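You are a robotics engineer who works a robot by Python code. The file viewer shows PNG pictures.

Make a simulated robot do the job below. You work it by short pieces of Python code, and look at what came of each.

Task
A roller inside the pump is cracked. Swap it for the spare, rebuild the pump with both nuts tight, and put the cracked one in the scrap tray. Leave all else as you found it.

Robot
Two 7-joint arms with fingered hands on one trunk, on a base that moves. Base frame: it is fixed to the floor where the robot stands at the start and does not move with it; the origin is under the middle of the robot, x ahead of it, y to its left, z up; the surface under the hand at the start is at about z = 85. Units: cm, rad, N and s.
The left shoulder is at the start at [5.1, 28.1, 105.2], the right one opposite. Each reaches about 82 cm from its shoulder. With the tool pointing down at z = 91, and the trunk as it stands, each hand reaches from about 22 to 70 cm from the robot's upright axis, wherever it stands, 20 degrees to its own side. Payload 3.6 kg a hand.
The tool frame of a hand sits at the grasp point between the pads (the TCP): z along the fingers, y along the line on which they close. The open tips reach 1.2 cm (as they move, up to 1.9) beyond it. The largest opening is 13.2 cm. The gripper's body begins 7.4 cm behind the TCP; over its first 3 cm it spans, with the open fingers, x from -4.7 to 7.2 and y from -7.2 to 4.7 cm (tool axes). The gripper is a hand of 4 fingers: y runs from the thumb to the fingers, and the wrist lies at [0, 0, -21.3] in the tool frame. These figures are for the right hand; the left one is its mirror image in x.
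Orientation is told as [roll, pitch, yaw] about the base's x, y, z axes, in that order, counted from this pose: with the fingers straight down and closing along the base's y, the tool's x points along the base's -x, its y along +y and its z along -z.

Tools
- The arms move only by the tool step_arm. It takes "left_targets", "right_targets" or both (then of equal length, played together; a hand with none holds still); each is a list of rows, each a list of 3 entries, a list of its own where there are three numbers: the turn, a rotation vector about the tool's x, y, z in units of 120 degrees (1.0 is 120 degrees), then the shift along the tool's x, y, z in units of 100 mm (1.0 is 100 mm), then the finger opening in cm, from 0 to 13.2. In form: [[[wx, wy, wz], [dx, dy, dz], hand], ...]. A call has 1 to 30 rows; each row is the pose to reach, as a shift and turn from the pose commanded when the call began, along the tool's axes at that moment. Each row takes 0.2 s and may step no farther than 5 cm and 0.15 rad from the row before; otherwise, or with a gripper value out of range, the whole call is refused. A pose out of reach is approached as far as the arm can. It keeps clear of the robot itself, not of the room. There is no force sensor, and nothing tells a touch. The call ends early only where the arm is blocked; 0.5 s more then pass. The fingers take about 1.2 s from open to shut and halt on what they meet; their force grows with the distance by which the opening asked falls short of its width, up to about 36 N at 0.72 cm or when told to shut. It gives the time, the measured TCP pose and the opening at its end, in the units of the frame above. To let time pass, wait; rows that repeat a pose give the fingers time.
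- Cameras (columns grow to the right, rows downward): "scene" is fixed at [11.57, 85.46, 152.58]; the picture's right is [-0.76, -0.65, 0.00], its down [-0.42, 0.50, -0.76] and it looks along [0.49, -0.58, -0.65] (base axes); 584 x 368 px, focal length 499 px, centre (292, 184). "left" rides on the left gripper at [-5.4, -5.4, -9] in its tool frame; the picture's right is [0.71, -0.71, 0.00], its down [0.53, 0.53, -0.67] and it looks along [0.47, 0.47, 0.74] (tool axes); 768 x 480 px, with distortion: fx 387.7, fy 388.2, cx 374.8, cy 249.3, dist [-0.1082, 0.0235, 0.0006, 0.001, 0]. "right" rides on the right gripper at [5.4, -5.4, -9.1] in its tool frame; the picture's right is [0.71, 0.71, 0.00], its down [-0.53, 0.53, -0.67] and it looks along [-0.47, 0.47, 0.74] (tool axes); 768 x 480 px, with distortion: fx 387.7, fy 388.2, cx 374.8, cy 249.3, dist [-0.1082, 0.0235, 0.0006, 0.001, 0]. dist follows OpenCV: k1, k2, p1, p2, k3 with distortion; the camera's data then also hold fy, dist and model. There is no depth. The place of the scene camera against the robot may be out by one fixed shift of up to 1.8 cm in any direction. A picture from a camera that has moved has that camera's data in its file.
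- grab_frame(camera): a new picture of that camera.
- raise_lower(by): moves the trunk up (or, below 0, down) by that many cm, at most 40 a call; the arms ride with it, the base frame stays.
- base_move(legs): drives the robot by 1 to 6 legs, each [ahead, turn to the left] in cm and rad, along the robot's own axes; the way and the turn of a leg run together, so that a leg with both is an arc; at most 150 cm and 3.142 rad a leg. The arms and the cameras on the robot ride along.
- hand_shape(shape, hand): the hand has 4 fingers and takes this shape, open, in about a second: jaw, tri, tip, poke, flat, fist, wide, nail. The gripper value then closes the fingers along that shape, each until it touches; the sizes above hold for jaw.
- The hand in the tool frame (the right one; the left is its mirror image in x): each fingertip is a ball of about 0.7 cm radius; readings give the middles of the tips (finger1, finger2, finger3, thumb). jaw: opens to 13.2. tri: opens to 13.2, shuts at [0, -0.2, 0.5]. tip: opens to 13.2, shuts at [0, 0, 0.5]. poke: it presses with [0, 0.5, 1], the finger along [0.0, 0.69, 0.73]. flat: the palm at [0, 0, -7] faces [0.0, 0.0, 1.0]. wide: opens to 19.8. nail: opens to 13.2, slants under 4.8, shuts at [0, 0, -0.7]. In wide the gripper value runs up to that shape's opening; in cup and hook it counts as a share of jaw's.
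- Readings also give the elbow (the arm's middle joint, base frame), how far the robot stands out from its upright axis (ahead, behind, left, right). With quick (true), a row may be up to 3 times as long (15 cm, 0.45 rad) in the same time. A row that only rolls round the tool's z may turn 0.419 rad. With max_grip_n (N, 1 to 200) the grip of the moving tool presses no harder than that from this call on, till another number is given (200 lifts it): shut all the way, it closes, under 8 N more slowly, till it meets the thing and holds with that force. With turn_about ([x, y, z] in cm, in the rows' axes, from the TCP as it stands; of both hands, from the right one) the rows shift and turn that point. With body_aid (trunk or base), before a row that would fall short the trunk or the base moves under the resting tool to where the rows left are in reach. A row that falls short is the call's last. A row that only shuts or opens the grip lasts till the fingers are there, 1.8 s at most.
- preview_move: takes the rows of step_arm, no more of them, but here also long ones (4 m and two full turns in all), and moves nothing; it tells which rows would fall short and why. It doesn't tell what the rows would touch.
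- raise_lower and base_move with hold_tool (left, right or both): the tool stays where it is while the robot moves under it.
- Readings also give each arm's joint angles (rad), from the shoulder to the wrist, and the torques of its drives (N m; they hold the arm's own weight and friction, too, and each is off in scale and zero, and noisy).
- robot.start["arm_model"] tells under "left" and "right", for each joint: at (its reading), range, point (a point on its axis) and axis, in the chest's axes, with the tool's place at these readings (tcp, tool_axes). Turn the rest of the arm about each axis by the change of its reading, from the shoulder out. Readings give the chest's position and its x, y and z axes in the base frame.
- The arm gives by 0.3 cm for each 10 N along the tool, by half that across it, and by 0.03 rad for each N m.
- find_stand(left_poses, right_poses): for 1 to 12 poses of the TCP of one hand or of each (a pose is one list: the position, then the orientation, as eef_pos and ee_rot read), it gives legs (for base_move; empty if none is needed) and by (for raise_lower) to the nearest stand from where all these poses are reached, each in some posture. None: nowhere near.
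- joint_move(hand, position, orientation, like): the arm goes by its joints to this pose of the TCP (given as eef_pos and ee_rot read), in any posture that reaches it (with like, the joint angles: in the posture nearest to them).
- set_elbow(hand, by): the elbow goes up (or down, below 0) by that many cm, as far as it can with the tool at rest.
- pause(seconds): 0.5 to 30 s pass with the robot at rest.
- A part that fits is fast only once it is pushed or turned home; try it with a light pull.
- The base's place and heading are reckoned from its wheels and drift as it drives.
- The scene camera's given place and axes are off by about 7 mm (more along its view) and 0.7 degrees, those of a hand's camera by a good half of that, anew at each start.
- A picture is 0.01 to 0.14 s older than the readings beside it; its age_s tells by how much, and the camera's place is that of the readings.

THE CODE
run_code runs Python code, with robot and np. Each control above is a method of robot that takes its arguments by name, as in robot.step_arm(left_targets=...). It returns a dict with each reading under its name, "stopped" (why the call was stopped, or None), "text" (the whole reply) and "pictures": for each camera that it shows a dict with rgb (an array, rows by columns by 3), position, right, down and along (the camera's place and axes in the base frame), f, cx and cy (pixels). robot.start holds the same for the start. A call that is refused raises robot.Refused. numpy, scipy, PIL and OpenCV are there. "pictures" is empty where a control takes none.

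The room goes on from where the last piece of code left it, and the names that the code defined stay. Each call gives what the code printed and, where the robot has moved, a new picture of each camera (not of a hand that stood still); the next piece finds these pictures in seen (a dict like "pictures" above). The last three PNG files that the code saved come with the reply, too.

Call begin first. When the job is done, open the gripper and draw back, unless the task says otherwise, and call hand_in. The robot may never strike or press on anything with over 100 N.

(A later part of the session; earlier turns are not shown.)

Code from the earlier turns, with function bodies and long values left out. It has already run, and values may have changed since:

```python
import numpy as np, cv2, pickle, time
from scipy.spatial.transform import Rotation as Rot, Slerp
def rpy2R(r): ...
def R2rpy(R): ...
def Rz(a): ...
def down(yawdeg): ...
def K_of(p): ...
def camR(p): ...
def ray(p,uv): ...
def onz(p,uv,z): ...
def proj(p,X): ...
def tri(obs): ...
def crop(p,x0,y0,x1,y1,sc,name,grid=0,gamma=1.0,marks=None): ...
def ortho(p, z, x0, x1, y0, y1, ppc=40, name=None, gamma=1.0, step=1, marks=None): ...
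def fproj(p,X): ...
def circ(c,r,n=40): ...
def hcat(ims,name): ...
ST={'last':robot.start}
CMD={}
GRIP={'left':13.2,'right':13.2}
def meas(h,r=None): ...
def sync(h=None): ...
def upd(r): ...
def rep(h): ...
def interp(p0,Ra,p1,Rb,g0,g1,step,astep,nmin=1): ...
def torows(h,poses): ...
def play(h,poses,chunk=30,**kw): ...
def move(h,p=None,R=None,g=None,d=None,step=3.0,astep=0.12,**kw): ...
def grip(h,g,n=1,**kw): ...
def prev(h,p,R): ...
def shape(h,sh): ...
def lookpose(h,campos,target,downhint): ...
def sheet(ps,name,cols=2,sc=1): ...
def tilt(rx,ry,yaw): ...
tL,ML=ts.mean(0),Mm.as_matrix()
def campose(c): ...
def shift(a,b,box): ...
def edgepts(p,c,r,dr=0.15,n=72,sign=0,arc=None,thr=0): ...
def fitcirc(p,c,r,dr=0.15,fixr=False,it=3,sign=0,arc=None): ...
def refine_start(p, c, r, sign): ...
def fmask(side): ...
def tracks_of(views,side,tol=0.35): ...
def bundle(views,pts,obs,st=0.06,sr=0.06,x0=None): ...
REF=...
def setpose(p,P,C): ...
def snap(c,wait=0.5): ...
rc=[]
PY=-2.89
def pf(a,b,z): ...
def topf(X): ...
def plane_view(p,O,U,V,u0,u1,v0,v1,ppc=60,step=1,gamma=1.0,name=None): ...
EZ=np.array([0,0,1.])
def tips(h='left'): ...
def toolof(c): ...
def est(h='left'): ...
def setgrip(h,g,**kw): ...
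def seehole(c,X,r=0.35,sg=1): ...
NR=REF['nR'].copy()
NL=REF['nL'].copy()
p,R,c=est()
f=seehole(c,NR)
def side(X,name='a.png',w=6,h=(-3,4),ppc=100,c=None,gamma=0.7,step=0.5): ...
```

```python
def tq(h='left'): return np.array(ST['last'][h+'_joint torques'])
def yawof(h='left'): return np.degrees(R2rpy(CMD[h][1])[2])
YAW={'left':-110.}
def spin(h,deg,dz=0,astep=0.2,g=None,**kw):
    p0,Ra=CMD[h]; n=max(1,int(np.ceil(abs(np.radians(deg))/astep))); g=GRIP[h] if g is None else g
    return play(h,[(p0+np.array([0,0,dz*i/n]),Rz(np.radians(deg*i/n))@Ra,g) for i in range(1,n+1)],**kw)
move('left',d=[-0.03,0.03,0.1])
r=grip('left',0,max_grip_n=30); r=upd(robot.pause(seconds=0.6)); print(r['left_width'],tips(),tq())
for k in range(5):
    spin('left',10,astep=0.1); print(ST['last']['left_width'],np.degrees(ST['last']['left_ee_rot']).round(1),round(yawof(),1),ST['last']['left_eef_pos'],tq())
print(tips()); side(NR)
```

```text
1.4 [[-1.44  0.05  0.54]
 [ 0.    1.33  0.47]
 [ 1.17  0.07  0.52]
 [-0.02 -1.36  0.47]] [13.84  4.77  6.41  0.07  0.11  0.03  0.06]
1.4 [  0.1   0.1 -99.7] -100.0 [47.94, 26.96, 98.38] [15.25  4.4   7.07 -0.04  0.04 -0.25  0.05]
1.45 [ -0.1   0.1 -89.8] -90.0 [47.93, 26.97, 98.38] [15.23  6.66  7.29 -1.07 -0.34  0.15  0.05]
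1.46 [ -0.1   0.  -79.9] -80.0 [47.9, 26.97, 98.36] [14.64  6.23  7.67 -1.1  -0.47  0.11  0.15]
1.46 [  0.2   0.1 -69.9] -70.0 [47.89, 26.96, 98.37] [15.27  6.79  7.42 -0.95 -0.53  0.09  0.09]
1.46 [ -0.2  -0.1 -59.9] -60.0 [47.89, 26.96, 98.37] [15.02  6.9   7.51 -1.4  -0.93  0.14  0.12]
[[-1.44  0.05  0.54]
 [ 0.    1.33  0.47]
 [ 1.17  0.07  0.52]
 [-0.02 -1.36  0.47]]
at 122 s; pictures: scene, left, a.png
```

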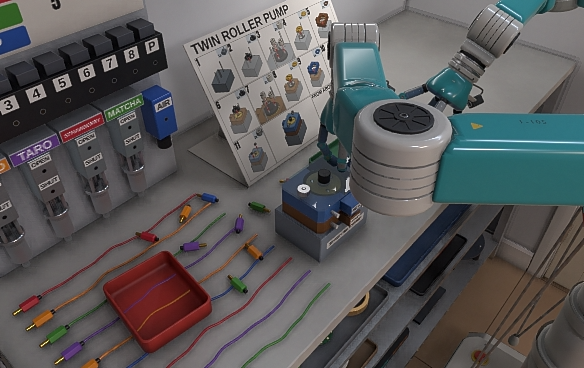

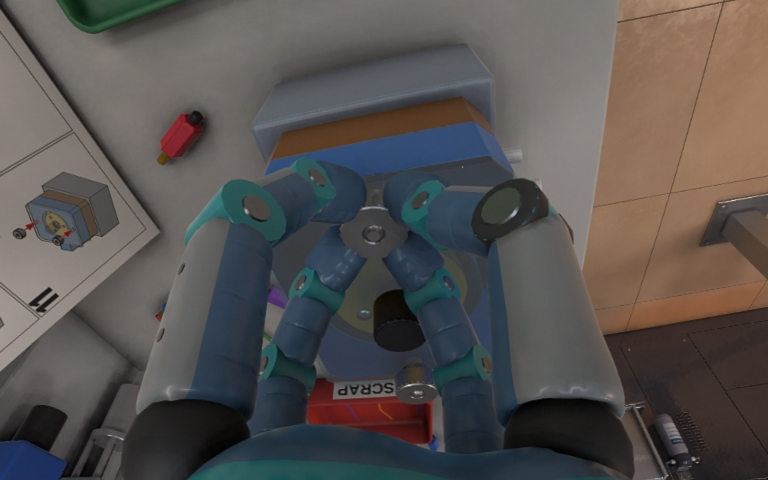

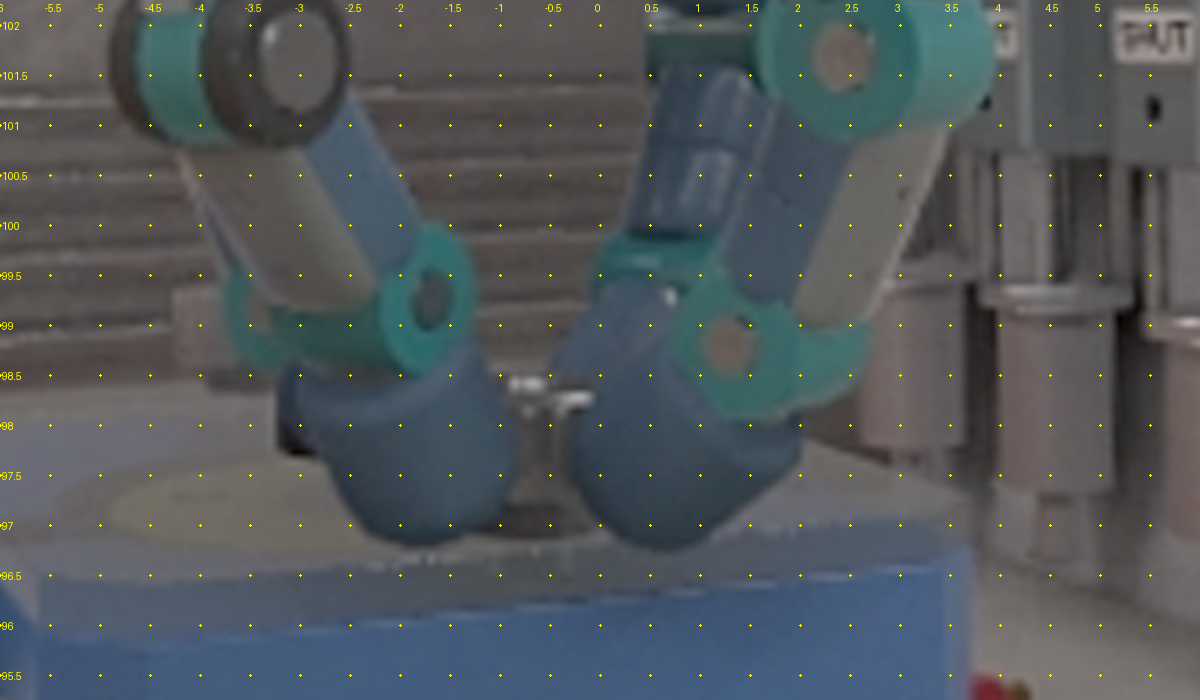

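```python
for k in range(4):
    spin('left',66,dz=0.02,astep=0.2); print(ST['last']['left_width'],np.degrees(ST['last']['left_ee_rot']).round(1),round(yawof(),1),ST['last']['left_eef_pos'],tq(),ST['last']['left_joint angles'][6])
setgrip('left',3.8)
c=snap('left'); 
move('left',d=[0,0,3.5]); spin('left',-314,astep=0.4); rep('left')
im1,c1=side(NR,w=3,ppc=150,h=(-2,2)); im0=side(NR,c=rc[0],w=3,ppc=150,h=(-2,2))[0]; hcat([im0,im1],'a.png')
crop(c,300,170,450,290,6,'b.png')
```

```text
1.46 [-0.1  0.3  6.1] 6.0 [47.87, 27.06, 98.3] [15.66  7.47  7.63 -1.49 -1.    0.28  0.13] -0.548
1.46 [-0.1  0.1 71.9] 72.0 [47.91, 27.01, 98.31] [14.66  7.88  6.94 -0.68 -0.48  0.67  0.09] 0.606
1.45 [  0.2   0.1 138.1] 138.0 [48.18, 26.96, 98.43] [14.71  7.39  7.2  -0.99 -0.52  0.69  0.1 ] 1.754
1.45 [  -0.1    0.1 -155.7] -156.0 [48.11, 27.0, 98.33] [15.29  5.42  7.68  0.76  0.54  0.41  0.04] 2.913
left t 136.7 pos [48.01, 27.07, 102.01] rpy [   0.    -0.1 -110.1] w 3.83 q [1.29, 1.059, -1.129, 1.712, -1.564, 1.593, -2.581] | cmd [ 48.16  27.07 101.78]
at 137 s; pictures: scene, left, a.png, b.png
```

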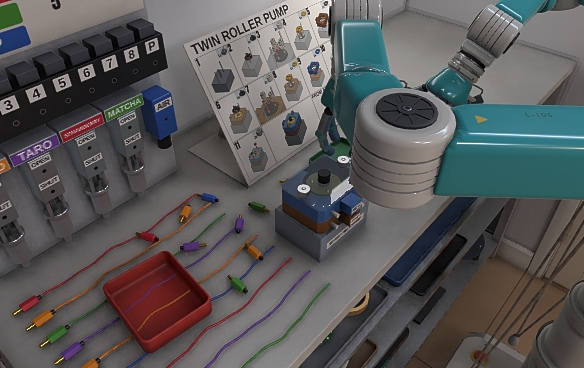

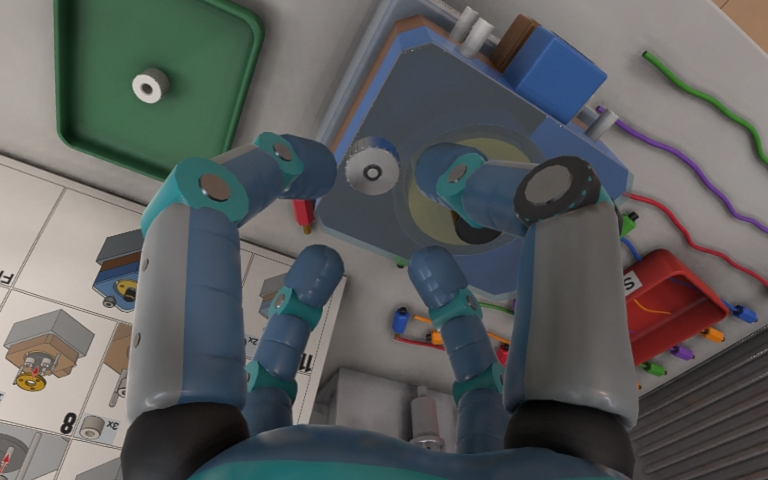

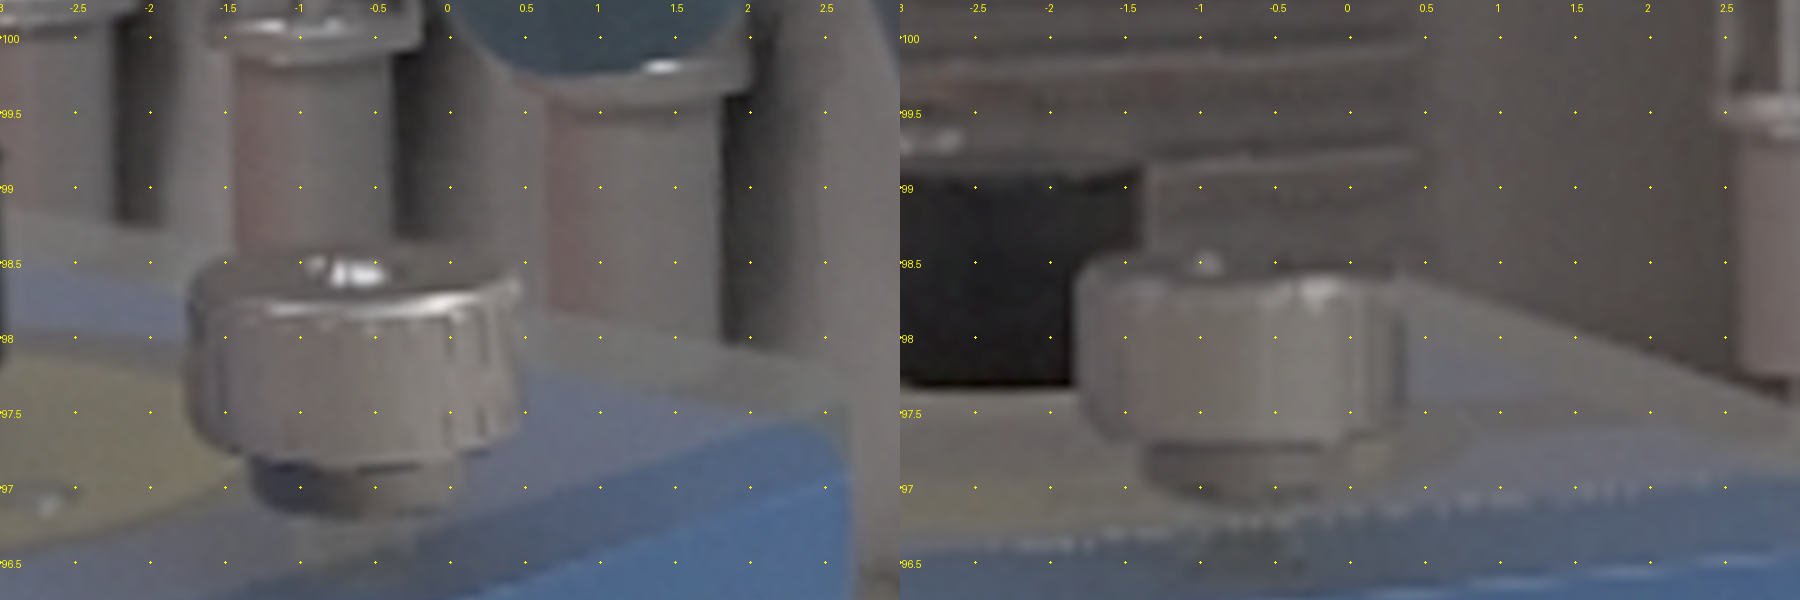

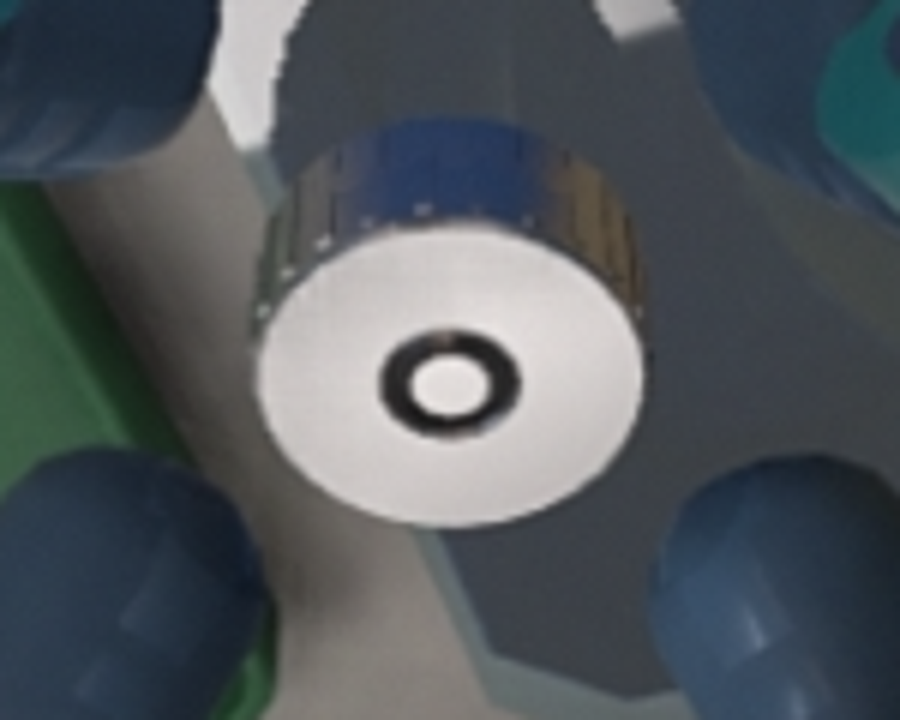

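```python
hist=[c1]
def stroke(dirn=1,dz=0.09,F=15,deg=314,back=True):
    grip('left',0,max_grip_n=F); w=ST['last']['left_width']
    spin('left',dirn*deg,dz=dirn*dz,astep=0.3); a=(ST['last']['left_eef_pos'],tq(),ST['last']['left_width'])
    grip('left',3.2); c=snap('right',0.3); cl=snap('left',0)
    if back: spin('left',-dirn*deg,astep=0.41)
    print('stroke',w,a,'cmd',CMD['left'][0],ST['last']['time']); return c,cl
setgrip('left',3.2); move('left',[48.12,27.07,98.3],step=1)
hl=[]
for k in range(2):
    a,b=stroke(); hist.append(a); hl.append(b)
def nutstrip(X,hs,name,h=(-2,2)): hcat([side(X+np.array([-0.65,0.3,0]),c=c,w=1.5,ppc=120,h=h)[0] for c in hs],name)
nutstrip(NR,hist,'a.png'); hcat([crop(c,320,170,430,290,4,None) for c in hl],'b.png')
```

```text
Traceback (most recent call last):
  File "code26", line 12, in <module>
    a,b=stroke(); hist.append(a); hl.append(b)
        ~~~~~~^^
  File "code26", line 6, in stroke
    grip('left',3.2); c=snap('right',0.3); cl=snap('left',0)
                        ~~~~^^^^^^^^^^^^^
  File "code16", line 9, in snap
    if wait: upd(robot.pause(seconds=wait))
                 ~~~~~~~~~~~^^^^^^^^^^^^^^
Refused: 0.3 is not a number from 0.5 to 30
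at 148 s; pictures: scene, left
```

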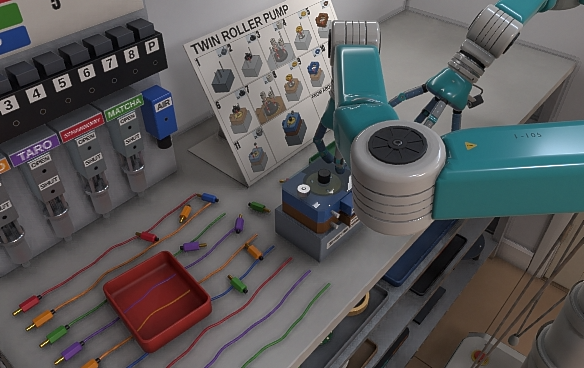

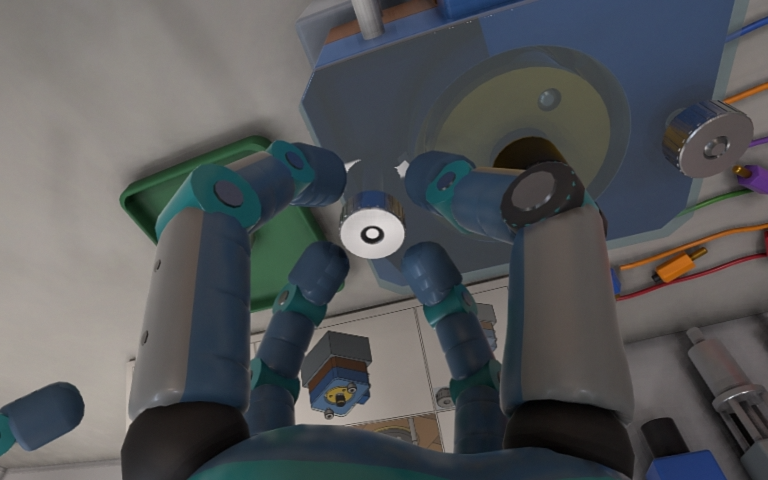

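```python
def stroke(dirn=1,dz=0.09,F=15,deg=314,back=True):
    grip('left',0,max_grip_n=F); w=ST['last']['left_width']
    spin('left',dirn*deg,dz=dirn*dz,astep=0.3); a=(ST['last']['left_eef_pos'],tq(),ST['last']['left_width'])
    grip('left',3.2); c=snap('right',0.5); cl=snap('left',0)
    if back: spin('left',-dirn*deg,astep=0.41)
    print('stroke',w,a,'cmd',CMD['left'][0],ST['last']['time']); return c,cl
hist.append(snap('right')); hl.append(snap('left',0)); spin('left',-314,astep=0.41); rep('left')
a,b=stroke(); hist.append(a); hl.append(b)
def nutstrip(X,hs,name,h=(-2,2)): hcat([side(X+np.array([-0.65,0.3,0]),c=c,w=1.5,ppc=120,h=h)[0] for c in hs],name)
nutstrip(NR,hist,'a.png'); hcat([crop(c,320,170,430,290,4,None) for c in hl],'b.png')
```

```text
left t 152.5 pos [47.89, 26.95, 98.64] rpy [   0.1    0.  -110. ] w 3.19 q [1.223, 1.033, -1.141, 1.714, -1.63, 1.546, -2.571] | cmd [48.12 27.07 98.39]
stroke 1.36 ([47.93, 27.02, 98.65], array([12.78,  5.22,  5.79,  0.32,  0.23,  0.12, -0.01]), 1.38) cmd [48.12 27.07 98.48] 165.3
at 165 s; pictures: scene, left, a.png, b.png
```

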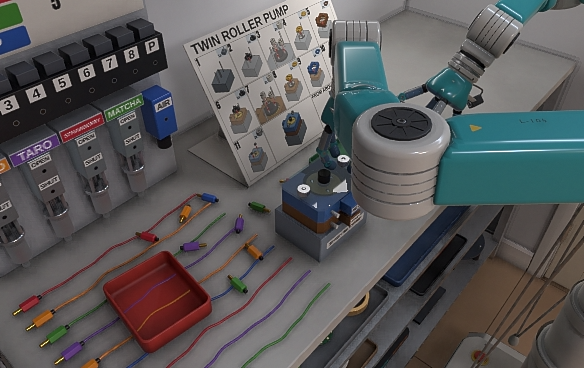

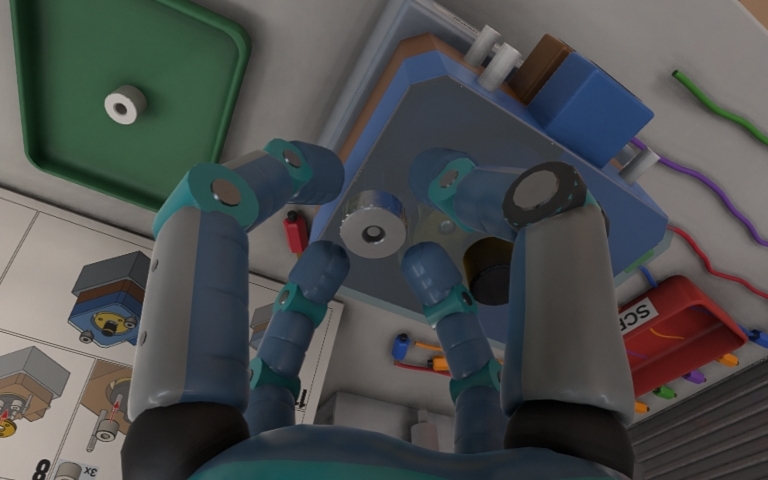

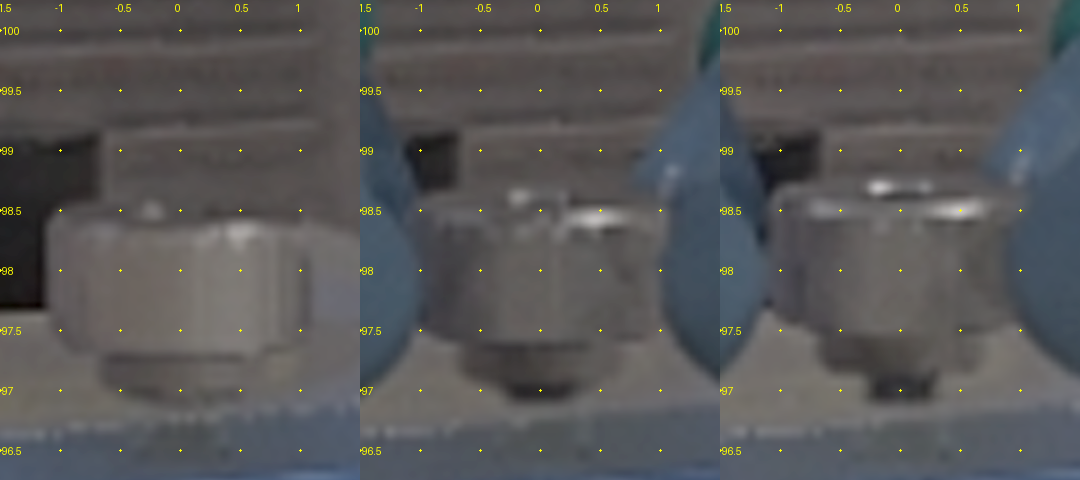

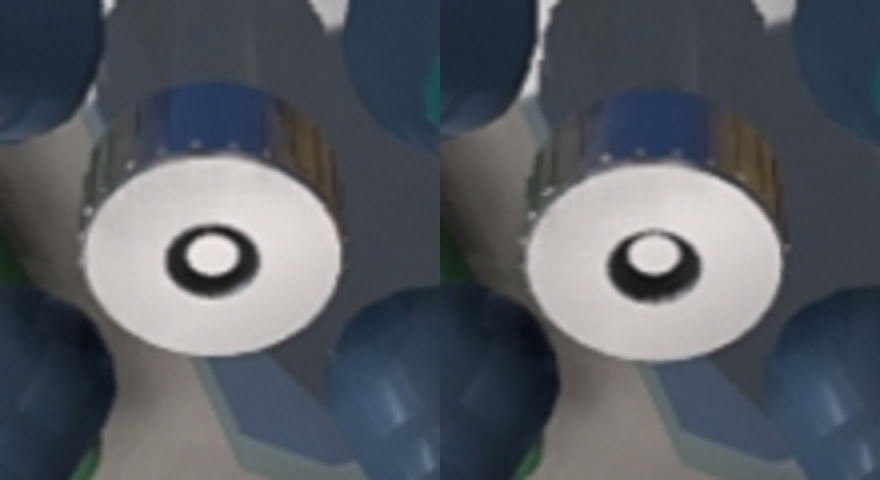

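```python
def stroke2(F=10):
    grip('left',0,max_grip_n=F); w=ST['last']['left_width']
    spin('left',314,dz=0.087,astep=0.3); z0=ST['last']['left_eef_pos'][2]; t0=tq()
    move('left',d=[0,0,0.3]); cp=snap('right',0.5); z1=ST['last']['left_eef_pos'][2]; t1=tq()
    move('left',d=[0,0,-0.3])
    grip('left',3.2); c=snap('right',0.5); cl=snap('left',0)
    spin('left',-314,astep=0.41)
    print('stroke',w,z0,z1,t1-t0,'cmd',CMD['left'][0],ST['last']['time']); return cp,c,cl
hp=[]
for k in range(2):
    a,b,c=stroke2(); hp+= [a,b]; hist.append(b); hl.append(c)
nutstrip(NR,[hist[2]]+hp,'a.png'); hcat([crop(c,320,170,430,290,4,None) for c in hl[-3:]],'b.png')
```

```text
stroke 1.39 98.71 99.03 [ 0.63 -0.01 -0.07 -0.38 -0.15  0.07  0.03] cmd [48.12  27.07  98.567] 180.3
stroke 1.37 98.77 99.08 [ 0.65  0.65  0.42  0.32  0.01 -0.01  0.02] cmd [48.12  27.07  98.654] 195.4
at 195 s; pictures: scene, a.png, b.png
```

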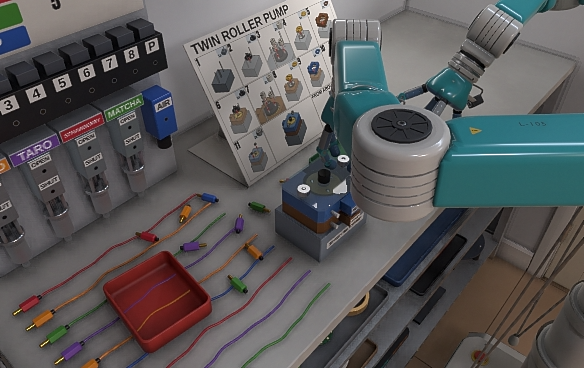

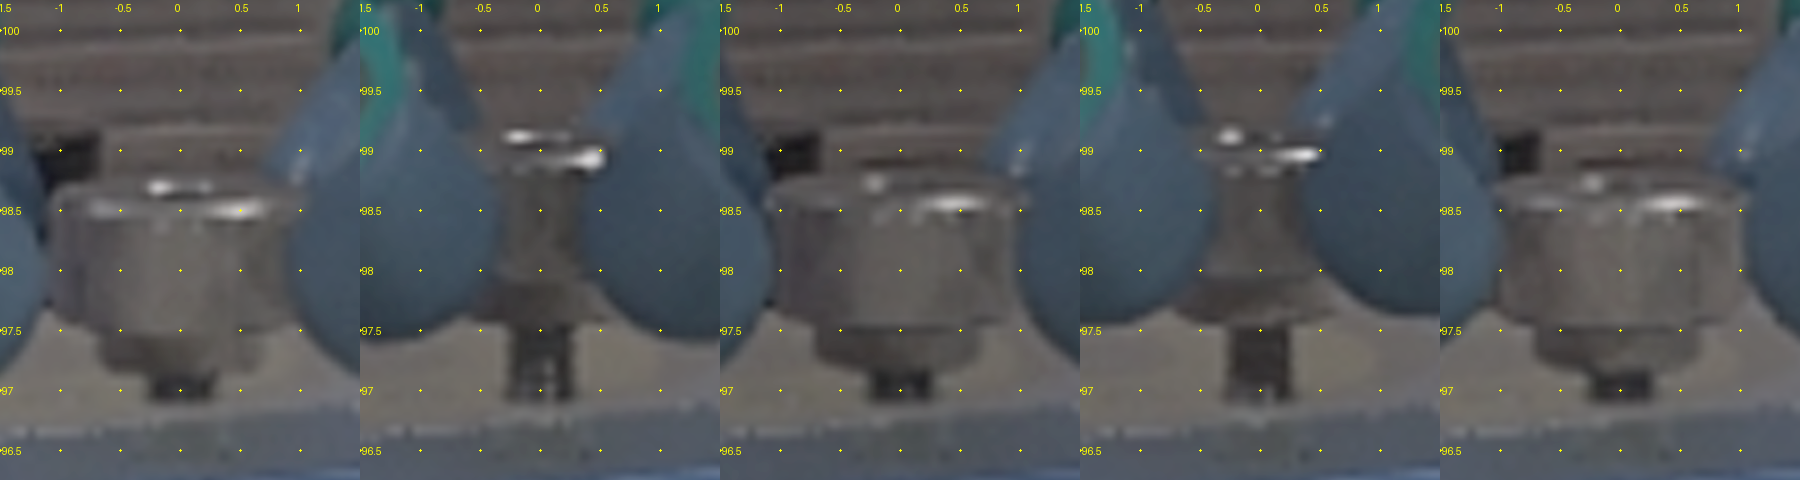

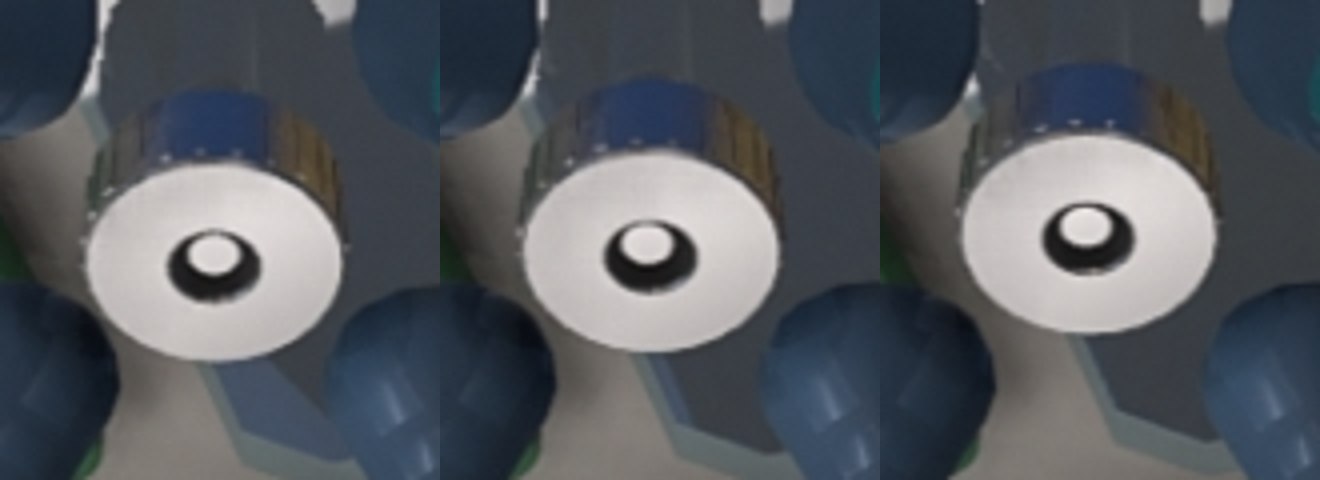

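```python
def reach(h,p,R,via=None):
    ps=([(np.array(v,float),R,GRIP[h]) for v in via] if via else [])+[(np.array(p,float),R,GRIP[h])]
    r=robot.preview_move(**{h+'_targets':torows(h,ps)}); return 'every row' in r['text'], r['text']
p,R=lookpose('right',np.array([37,3,102.]),[48,29,97],[0,0,1]); OBS1=(p,R)
move('right',d=[0,-6,8]); move('right',[35,-38,110],down(0)); rep('right')
for x in (60,56,52,48,44,40):
    print(x,' '.join(('%d:%s'%(y,'Y' if reach('left',[x,y,86.5],down(-45),via=[[x,y,100]])[0] else '-')) for y in (20,12,6,0,-5,-10,-15,-20)))
print(reach('left',[44,-15,86.5],down(-45),via=[[44,-15,100]])[1])
```

```text
right t 200.3 pos [34.46, -38.16, 110.31] rpy [-0.1  0.2 -0.1] w 13.19 q [1.239, 1.681, -1.021, 2.178, 1.852, -1.567, -0.757] | cmd [ 35. -38. 110.]
60 20:Y 12:Y 6:- 0:- -5:- -10:- -15:- -20:-
56 20:Y 12:Y 6:Y 0:- -5:- -10:- -15:- -20:-
52 20:Y 12:Y 6:Y 0:Y -5:- -10:- -15:- -20:-
48 20:Y 12:Y 6:Y 0:Y -5:Y -10:- -15:- -20:-
44 20:Y 12:Y 6:Y 0:Y -5:Y -10:Y -15:- -20:-
40 20:Y 12:Y 6:Y 0:Y -5:Y -10:Y -15:- -20:-
left hand would fall short: row 1, 2 (row 1: the arm would meet the robot's body; short by 2.9 cm and 0.087 rad; no clear posture reaches the last pose from here; it does with the tool turned by [-0.192, -0.192, 0.0] rad about the base axes; with body_aid the robot looks for a place from which the rows are in reach)
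left fingertips at the last pose, as now bent (base frame): [[45.6, -16.6, 86.2], [45.6, -13.4, 86.2], [42.4, -13.5, 86.2], [42.4, -16.6, 86.2]]
at 200 s; pictures: scene, right
```

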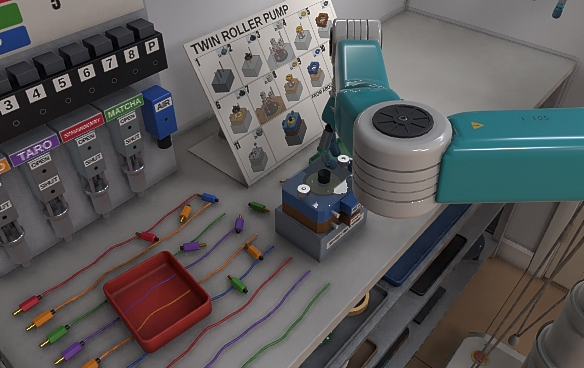

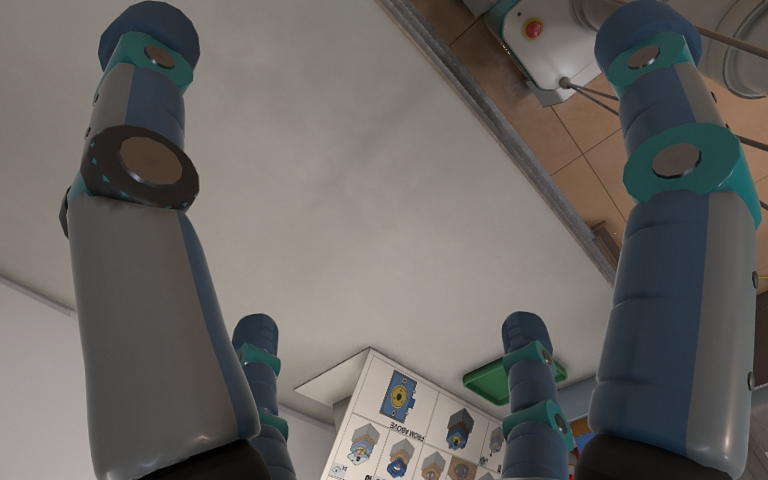

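```python
spin('left',65,astep=0.4); move('left',[48.15,27.07,98.4],step=0.5)
grip('left',0,max_grip_n=10); c=snap('left'); rep('left')
move('left',d=[0,0,2.0],step=0.5); move('left',d=[0,0,3],step=1.5); c2=snap('left'); rep('left')
print(reach('left',[54.5,4,86.5],down(-45),via=[[54.5,4,100]])[0],reach('left',[52.5,-1,86.5],down(-45),via=[[52.5,-1,100]])[0])
move('left',[54.5,4,102]); move('left',[54.5,4,89],step=2); p,R,c3=est(); print(p); rep('left')
sheet([c,c2],'a.png')
```

```text
left t 203.7 pos [47.95, 27.06, 98.71] rpy [ -0.2   0.2 -45.1] w 1.74 q [1.196, 1.018, -1.121, 1.702, -1.649, 1.555, -1.447] | cmd [48.15 27.07 98.4 ]
left t 206.4 pos [47.95, 27.08, 103.61] rpy [ -0.2   0.1 -44.6] w 1.74 q [1.269, 1.049, -1.077, 1.712, -1.576, 1.637, -1.433] | cmd [ 48.15  27.07 103.4 ]
True True
[54.364  4.13  89.278]
left t 210.8 pos [54.27, 4.18, 89.27] rpy [ -0.1   0.2 -44.5] w 1.74 q [1.349, 0.22, -1.292, 0.871, -1.752, 1.407, -1.45] | cmd [54.5  4.  89. ]
at 211 s; pictures: scene, left, a.png
```

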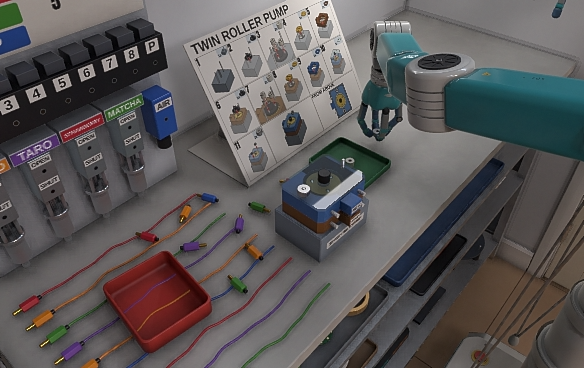

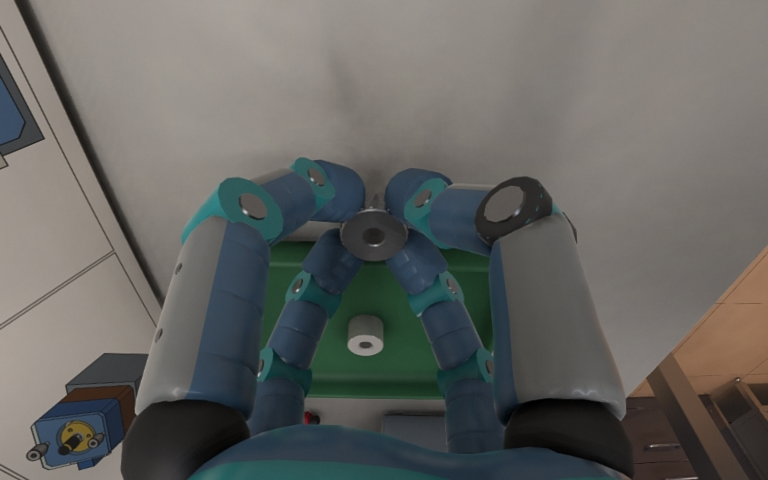

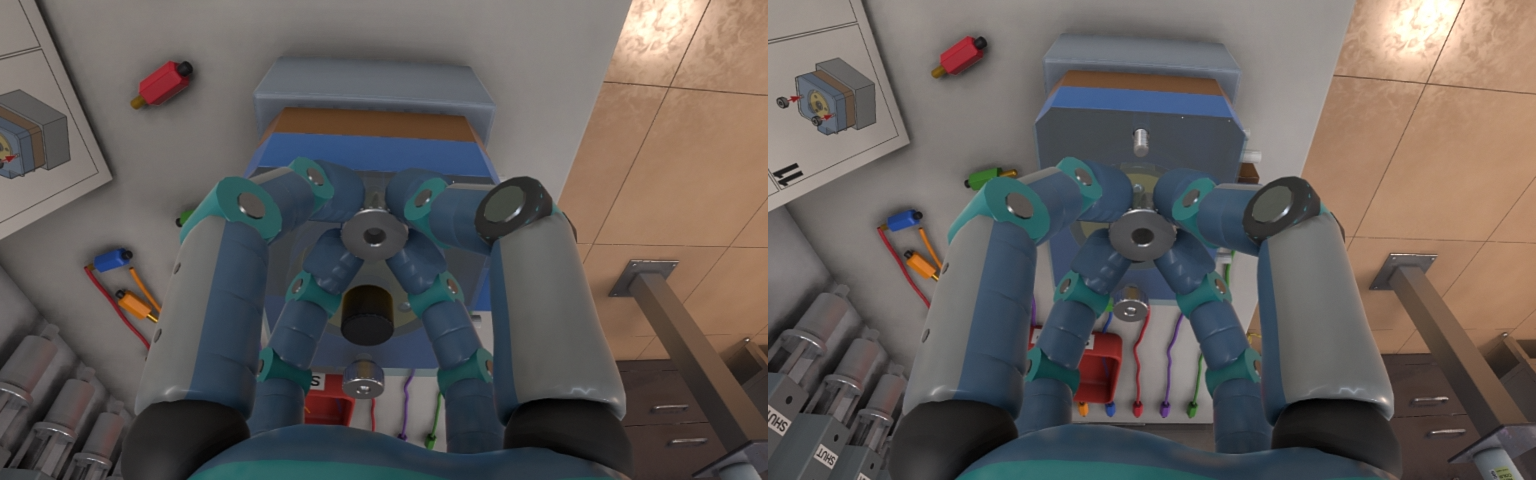

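```python
move('left',[54.5,4,86.8],step=0.8); move('left',[54.5,4,86.25],step=0.2); p,R,c3=est(); print(p); rep('left'); print(tq())
grip('left',3.4); c4=snap('left'); move('left',d=[0,0,3],step=1); c5=snap('left')
f=seehole(c5,[54.35,4.1,86.4]); print(f); NUT1=f[0]
move('left',[54.5,4,103]); move('left',[NL[0]+0.12,NL[1],103],down(-110),astep=0.15); setgrip('left',3.2); move('left',[NL[0]+0.12,NL[1],100.5],step=1.5)
p,R,c=est(); f=seehole(c,NL); print(p,np.degrees(R2rpy(R)),f,'rel',f[0]-toolof(c)[0]); rep('left')
sheet([c4,c5],'a.png')
```

```text
[54.337  4.113 86.412]
left t 213.5 pos [54.32, 4.06, 86.42] rpy [ -0.1   0.1 -44.6] w 1.73 q [1.316, 0.176, -1.312, 0.794, -1.766, 1.358, -1.487] | cmd [54.5   4.   86.25]
[16.41  3.49  4.03  0.9   0.09  0.07  0.08]
(array([54.436,  4.104, 86.4  ]), np.float64(0.33932753692830303), 0.8194444444444444)
[ 48.617  37.181 100.586] [   0.143    0.001 -109.832] (array([48.63 , 37.457, 98.23 ]), np.float64(0.35993394123247086), 0.9444444444444444) rel [-0.085  0.256 -2.371]
left t 224.1 pos [48.52, 37.16, 100.57] rpy [   0.2   -0.1 -109.8] w 3.07 q [1.166, 1.223, -1.098, 1.635, -1.573, 1.532, -2.834] | cmd [ 48.68  37.28 100.5 ]
at 224 s; pictures: scene, left, a.png
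```

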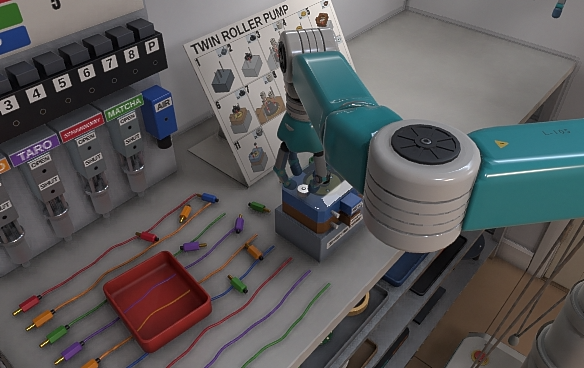

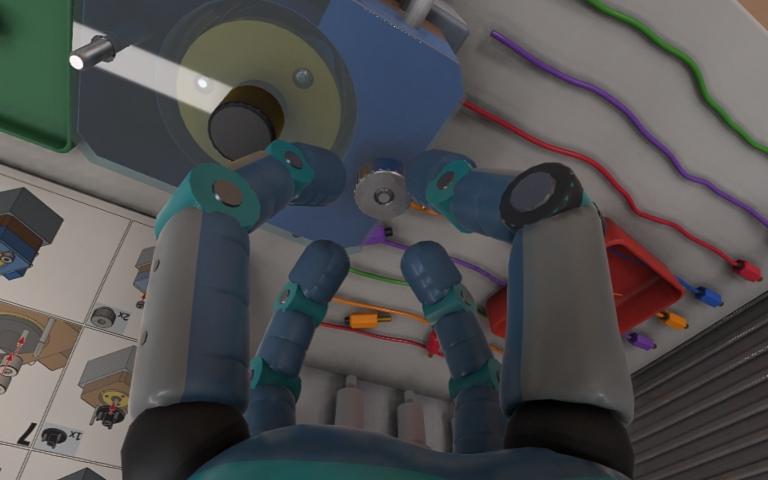

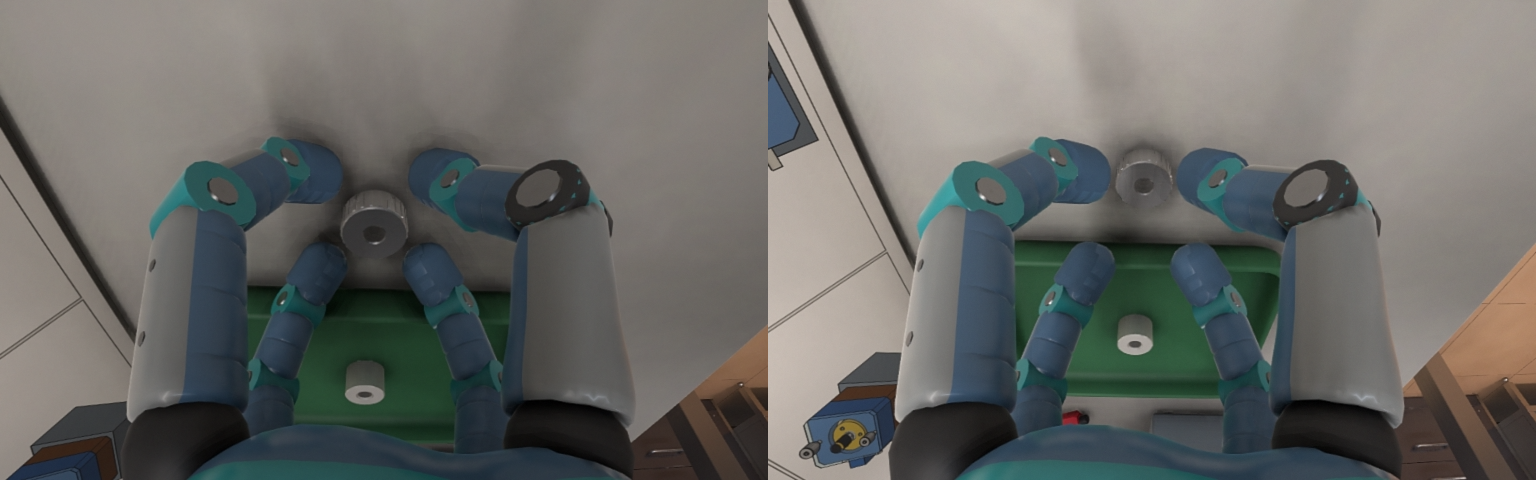

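```python
OBS2=lookpose('right',np.array([31,11,102.]),[48,35,97],[0,0,1])
move('right',[36,5,106],OBS2[1]); move('right',*OBS2); rep('right')
move('left',d=[-0.05,0.2,0]); move('left',d=[0,0,-2.3],step=0.8)
p,R,c=est(); f=seehole(c,NL); print(p,'rel',f[0]-toolof(c)[0]); rep('left')
if np.linalg.norm((f[0]-toolof(c)[0])[:2])<0.3:
    hist=[snap('right',0)];hl=[c]
    for k in range(3):
        a,b=stroke(F=30 if k==0 else 15); hist.append(a); hl.append(b)
    a,b,c=stroke2(); hist+=[a,b]
    nutstrip(NL,hist,'a.png')
```

```text
right t 229.1 pos [37.51, 20.29, 99.72] rpy [ 29.  -26.1   2.6] w 13.19 q [1.433, 0.061, -1.312, 1.616, 0.824, -1.164, 0.187] | cmd [37.73 20.5  99.62]
[48.405 37.42  98.472] rel [ 0.169 -0.127 -0.254]
left t 231.0 pos [48.39, 37.41, 98.46] rpy [   0.2   -0.1 -109.8] w 3.07 q [1.126, 1.22, -1.11, 1.635, -1.597, 1.491, -2.841] | cmd [48.63 37.48 98.2 ]
stroke 1.36 ([48.46, 37.42, 98.33], array([14.8 ,  8.61,  7.48, -0.05,  0.07,  0.95,  0.11]), 1.33) cmd [48.629 37.479 98.29 ] 244.9
stroke 1.54 ([48.47, 37.39, 98.55], array([12.08,  6.58,  6.52,  0.32,  0.48,  0.62,  0.14]), 1.52) cmd [48.629 37.479 98.38 ] 258.0
stroke 1.49 ([48.43, 37.6, 98.61], array([12.68,  7.16,  6.72, -0.3 ,  0.01,  0.35,  0.09]), 1.46) cmd [48.629 37.479 98.47 ] 271.7
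stroke 1.5 98.85 98.92 [ 1.23  0.25  0.07  0.61 -0.01 -0.16  0.01] cmd [48.629 37.479 98.557] 286.1
at 286 s; pictures: scene, right, left
```

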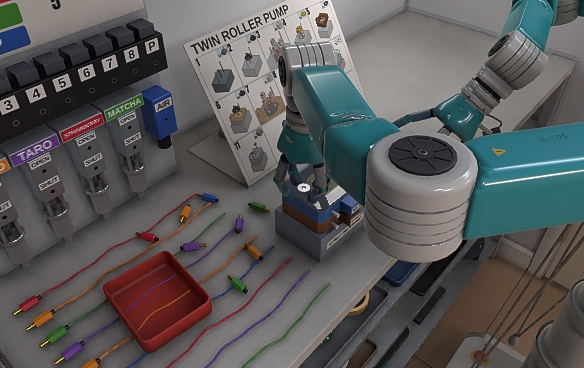

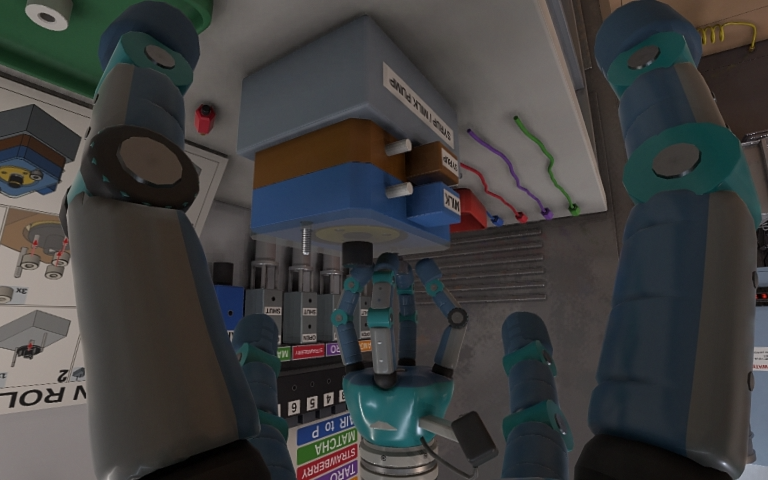

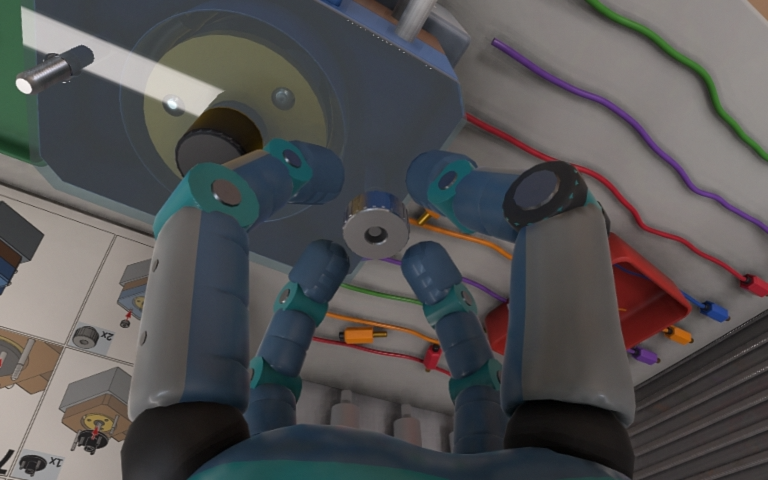

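```python
print(len(hist)); hcat([crop(c['rgb'][::-1,::-1],350,185,410,245,5,None,gamma=0.7) for c in hist],'c.png')
```

```text
6
at 286 s; pictures: c.png
```

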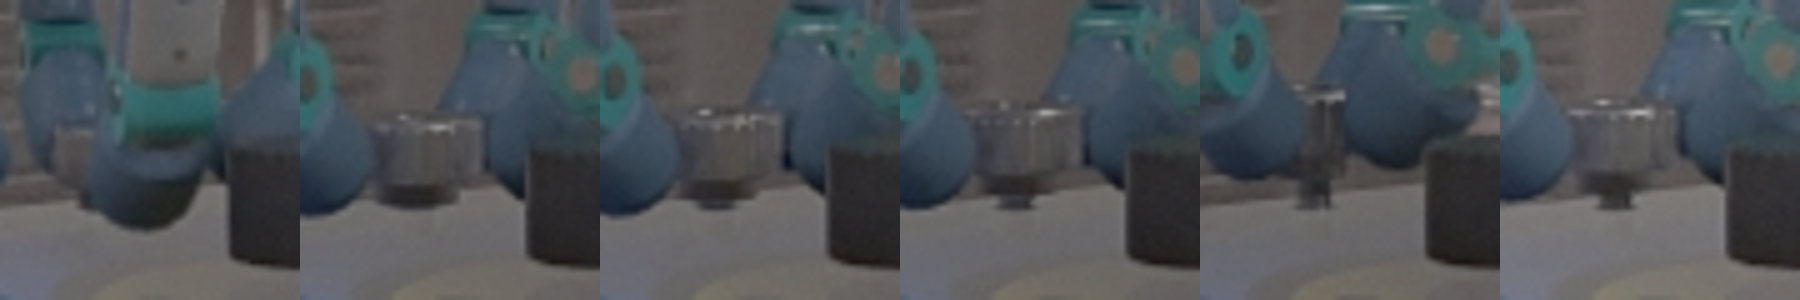

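```python
def park_right():
    if CMD['right'][0][1]>-30:
        move('right',d=[-2,-8,7]); move('right',[35,-38,110],down(0),step=4,astep=0.15)
def observe(P):
    if CMD['right'][0][1]<-20: move('right',P[0]+np.array([-2,-8,7]),P[1],step=4,astep=0.15)
    move('right',*P)
spin('left',65,astep=0.4); move('left',[48.68,37.35,98.4],step=0.5)
grip('left',0,max_grip_n=10); c=snap('left'); rep('left')
move('left',d=[0,0,0.8],step=0.4); cr=snap('right'); rep('left'); print(tq())
move('left',d=[0,0,1.4],step=0.5); move('left',d=[0,0,3],step=1.5); c2=snap('left'); rep('left')
park_right()
sheet([c,c2],'a.png')
```

```text
left t 289.6 pos [48.5, 37.34, 98.56] rpy [  0.    0.3 -45. ] w 1.66 q [1.091, 1.196, -1.058, 1.625, -1.625, 1.524, -1.712] | cmd [48.68 37.35 98.4 ]
left t 290.8 pos [48.5, 37.42, 99.39] rpy [  0.    0.3 -45. ] w 1.66 q [1.103, 1.203, -1.051, 1.63, -1.614, 1.538, -1.709] | cmd [48.68 37.35 99.2 ]
[12.26  6.43  6.39  0.24  0.19  0.03  0.04]
left t 293.3 pos [48.39, 37.36, 103.82] rpy [  0.    0.3 -45. ] w 1.66 q [1.171, 1.227, -1.019, 1.635, -1.56, 1.621, -1.705] | cmd [ 48.68  37.35 103.6 ]
at 298 s; pictures: scene, right, left, a.png
```

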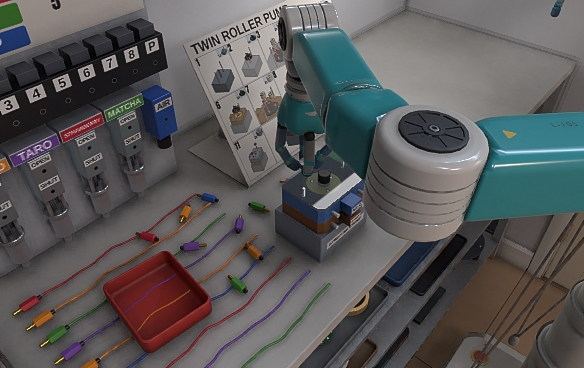

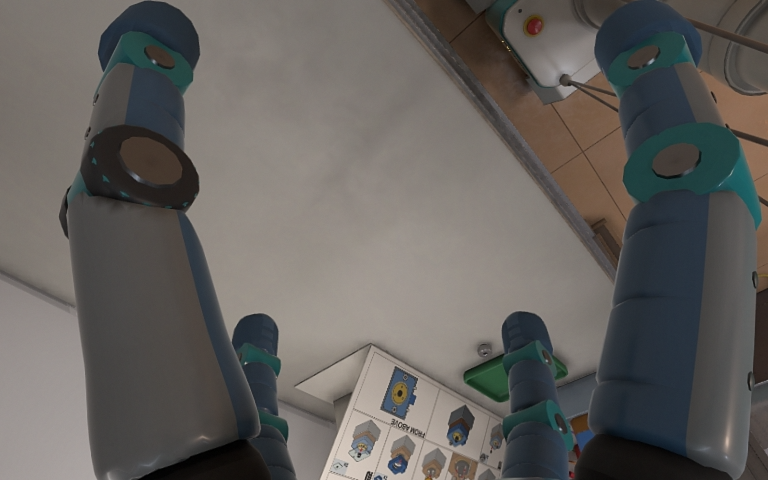

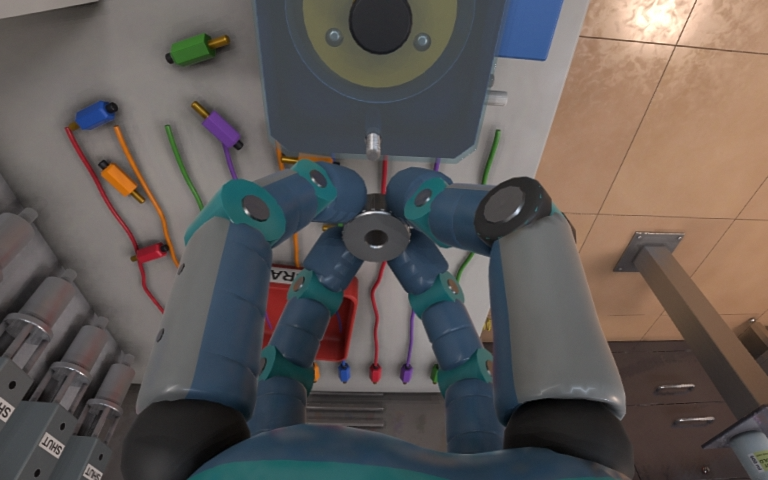

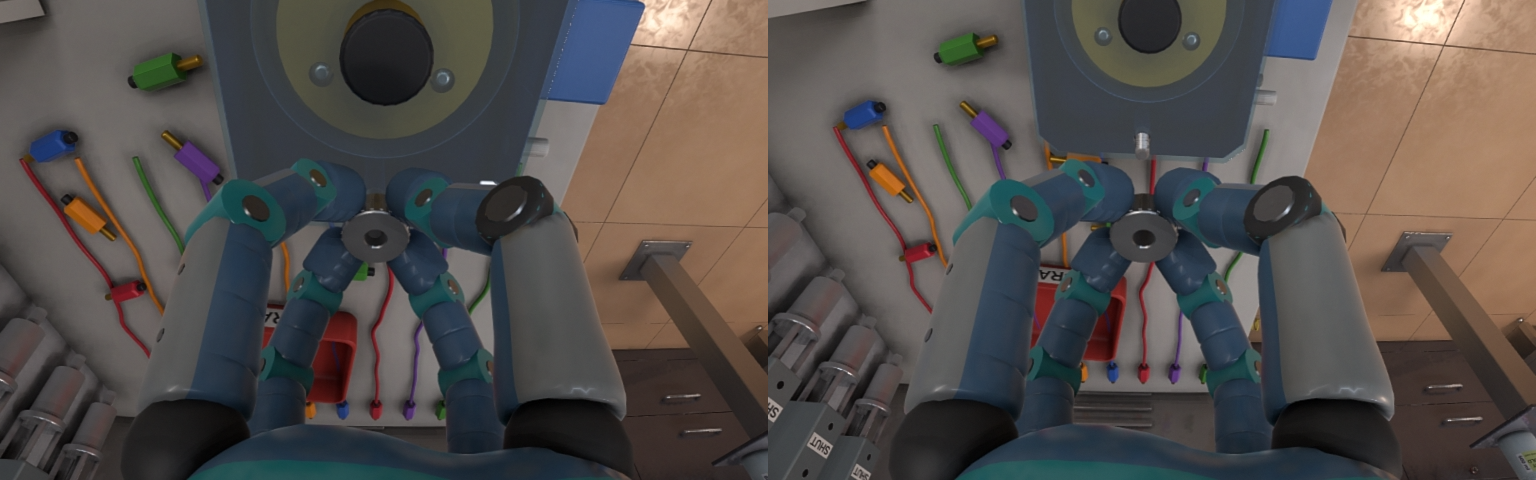

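```python
print(reach('left',[52.7,-1.2,86.3],down(-63),via=[[52.7,-1.2,103]])[0])
move('left',[52.7,-1.2,103],down(-63)); move('left',[52.7,-1.2,88],step=2); move('left',[52.7,-1.2,86.8],step=0.6); p,R,c3=est(); print(p)
move('left',d=[0,0,86.42-p[2]],step=0.2); p,R,c3=est(); print(p); rep('left')
grip('left',3.3); c4=snap('left'); move('left',d=[0,0,3],step=1); c5=snap('left')
NUT2=np.array([p[0],p[1],86.4])
move('left',[52.7,-1.2,103]); move('left',[48.45,32.16,102],down(PY+45),astep=0.15); 
p,R,c=est(); print(p); rep('left')
sheet([c4,c5],'a.png')
```

```text
True
[52.745 -1.281 87.104]
[52.711 -1.083 86.367]
left t 306.0 pos [52.67, -1.13, 86.28] rpy [  0.1   0.  -62.3] w 1.58 q [1.363, 0.037, -1.347, 0.681, -1.738, 1.34, -1.758] | cmd [52.7  -1.2  86.12]
[ 48.564  32.213 102.301]
left t 314.3 pos [48.52, 32.21, 102.35] rpy [-0.1 -0.1 42.2] w 3.17 q [1.171, 1.126, -1.042, 1.677, -1.609, 1.6, -0.056] | cmd [ 48.45  32.16 102.  ]
at 314 s; pictures: scene, left, a.png
```

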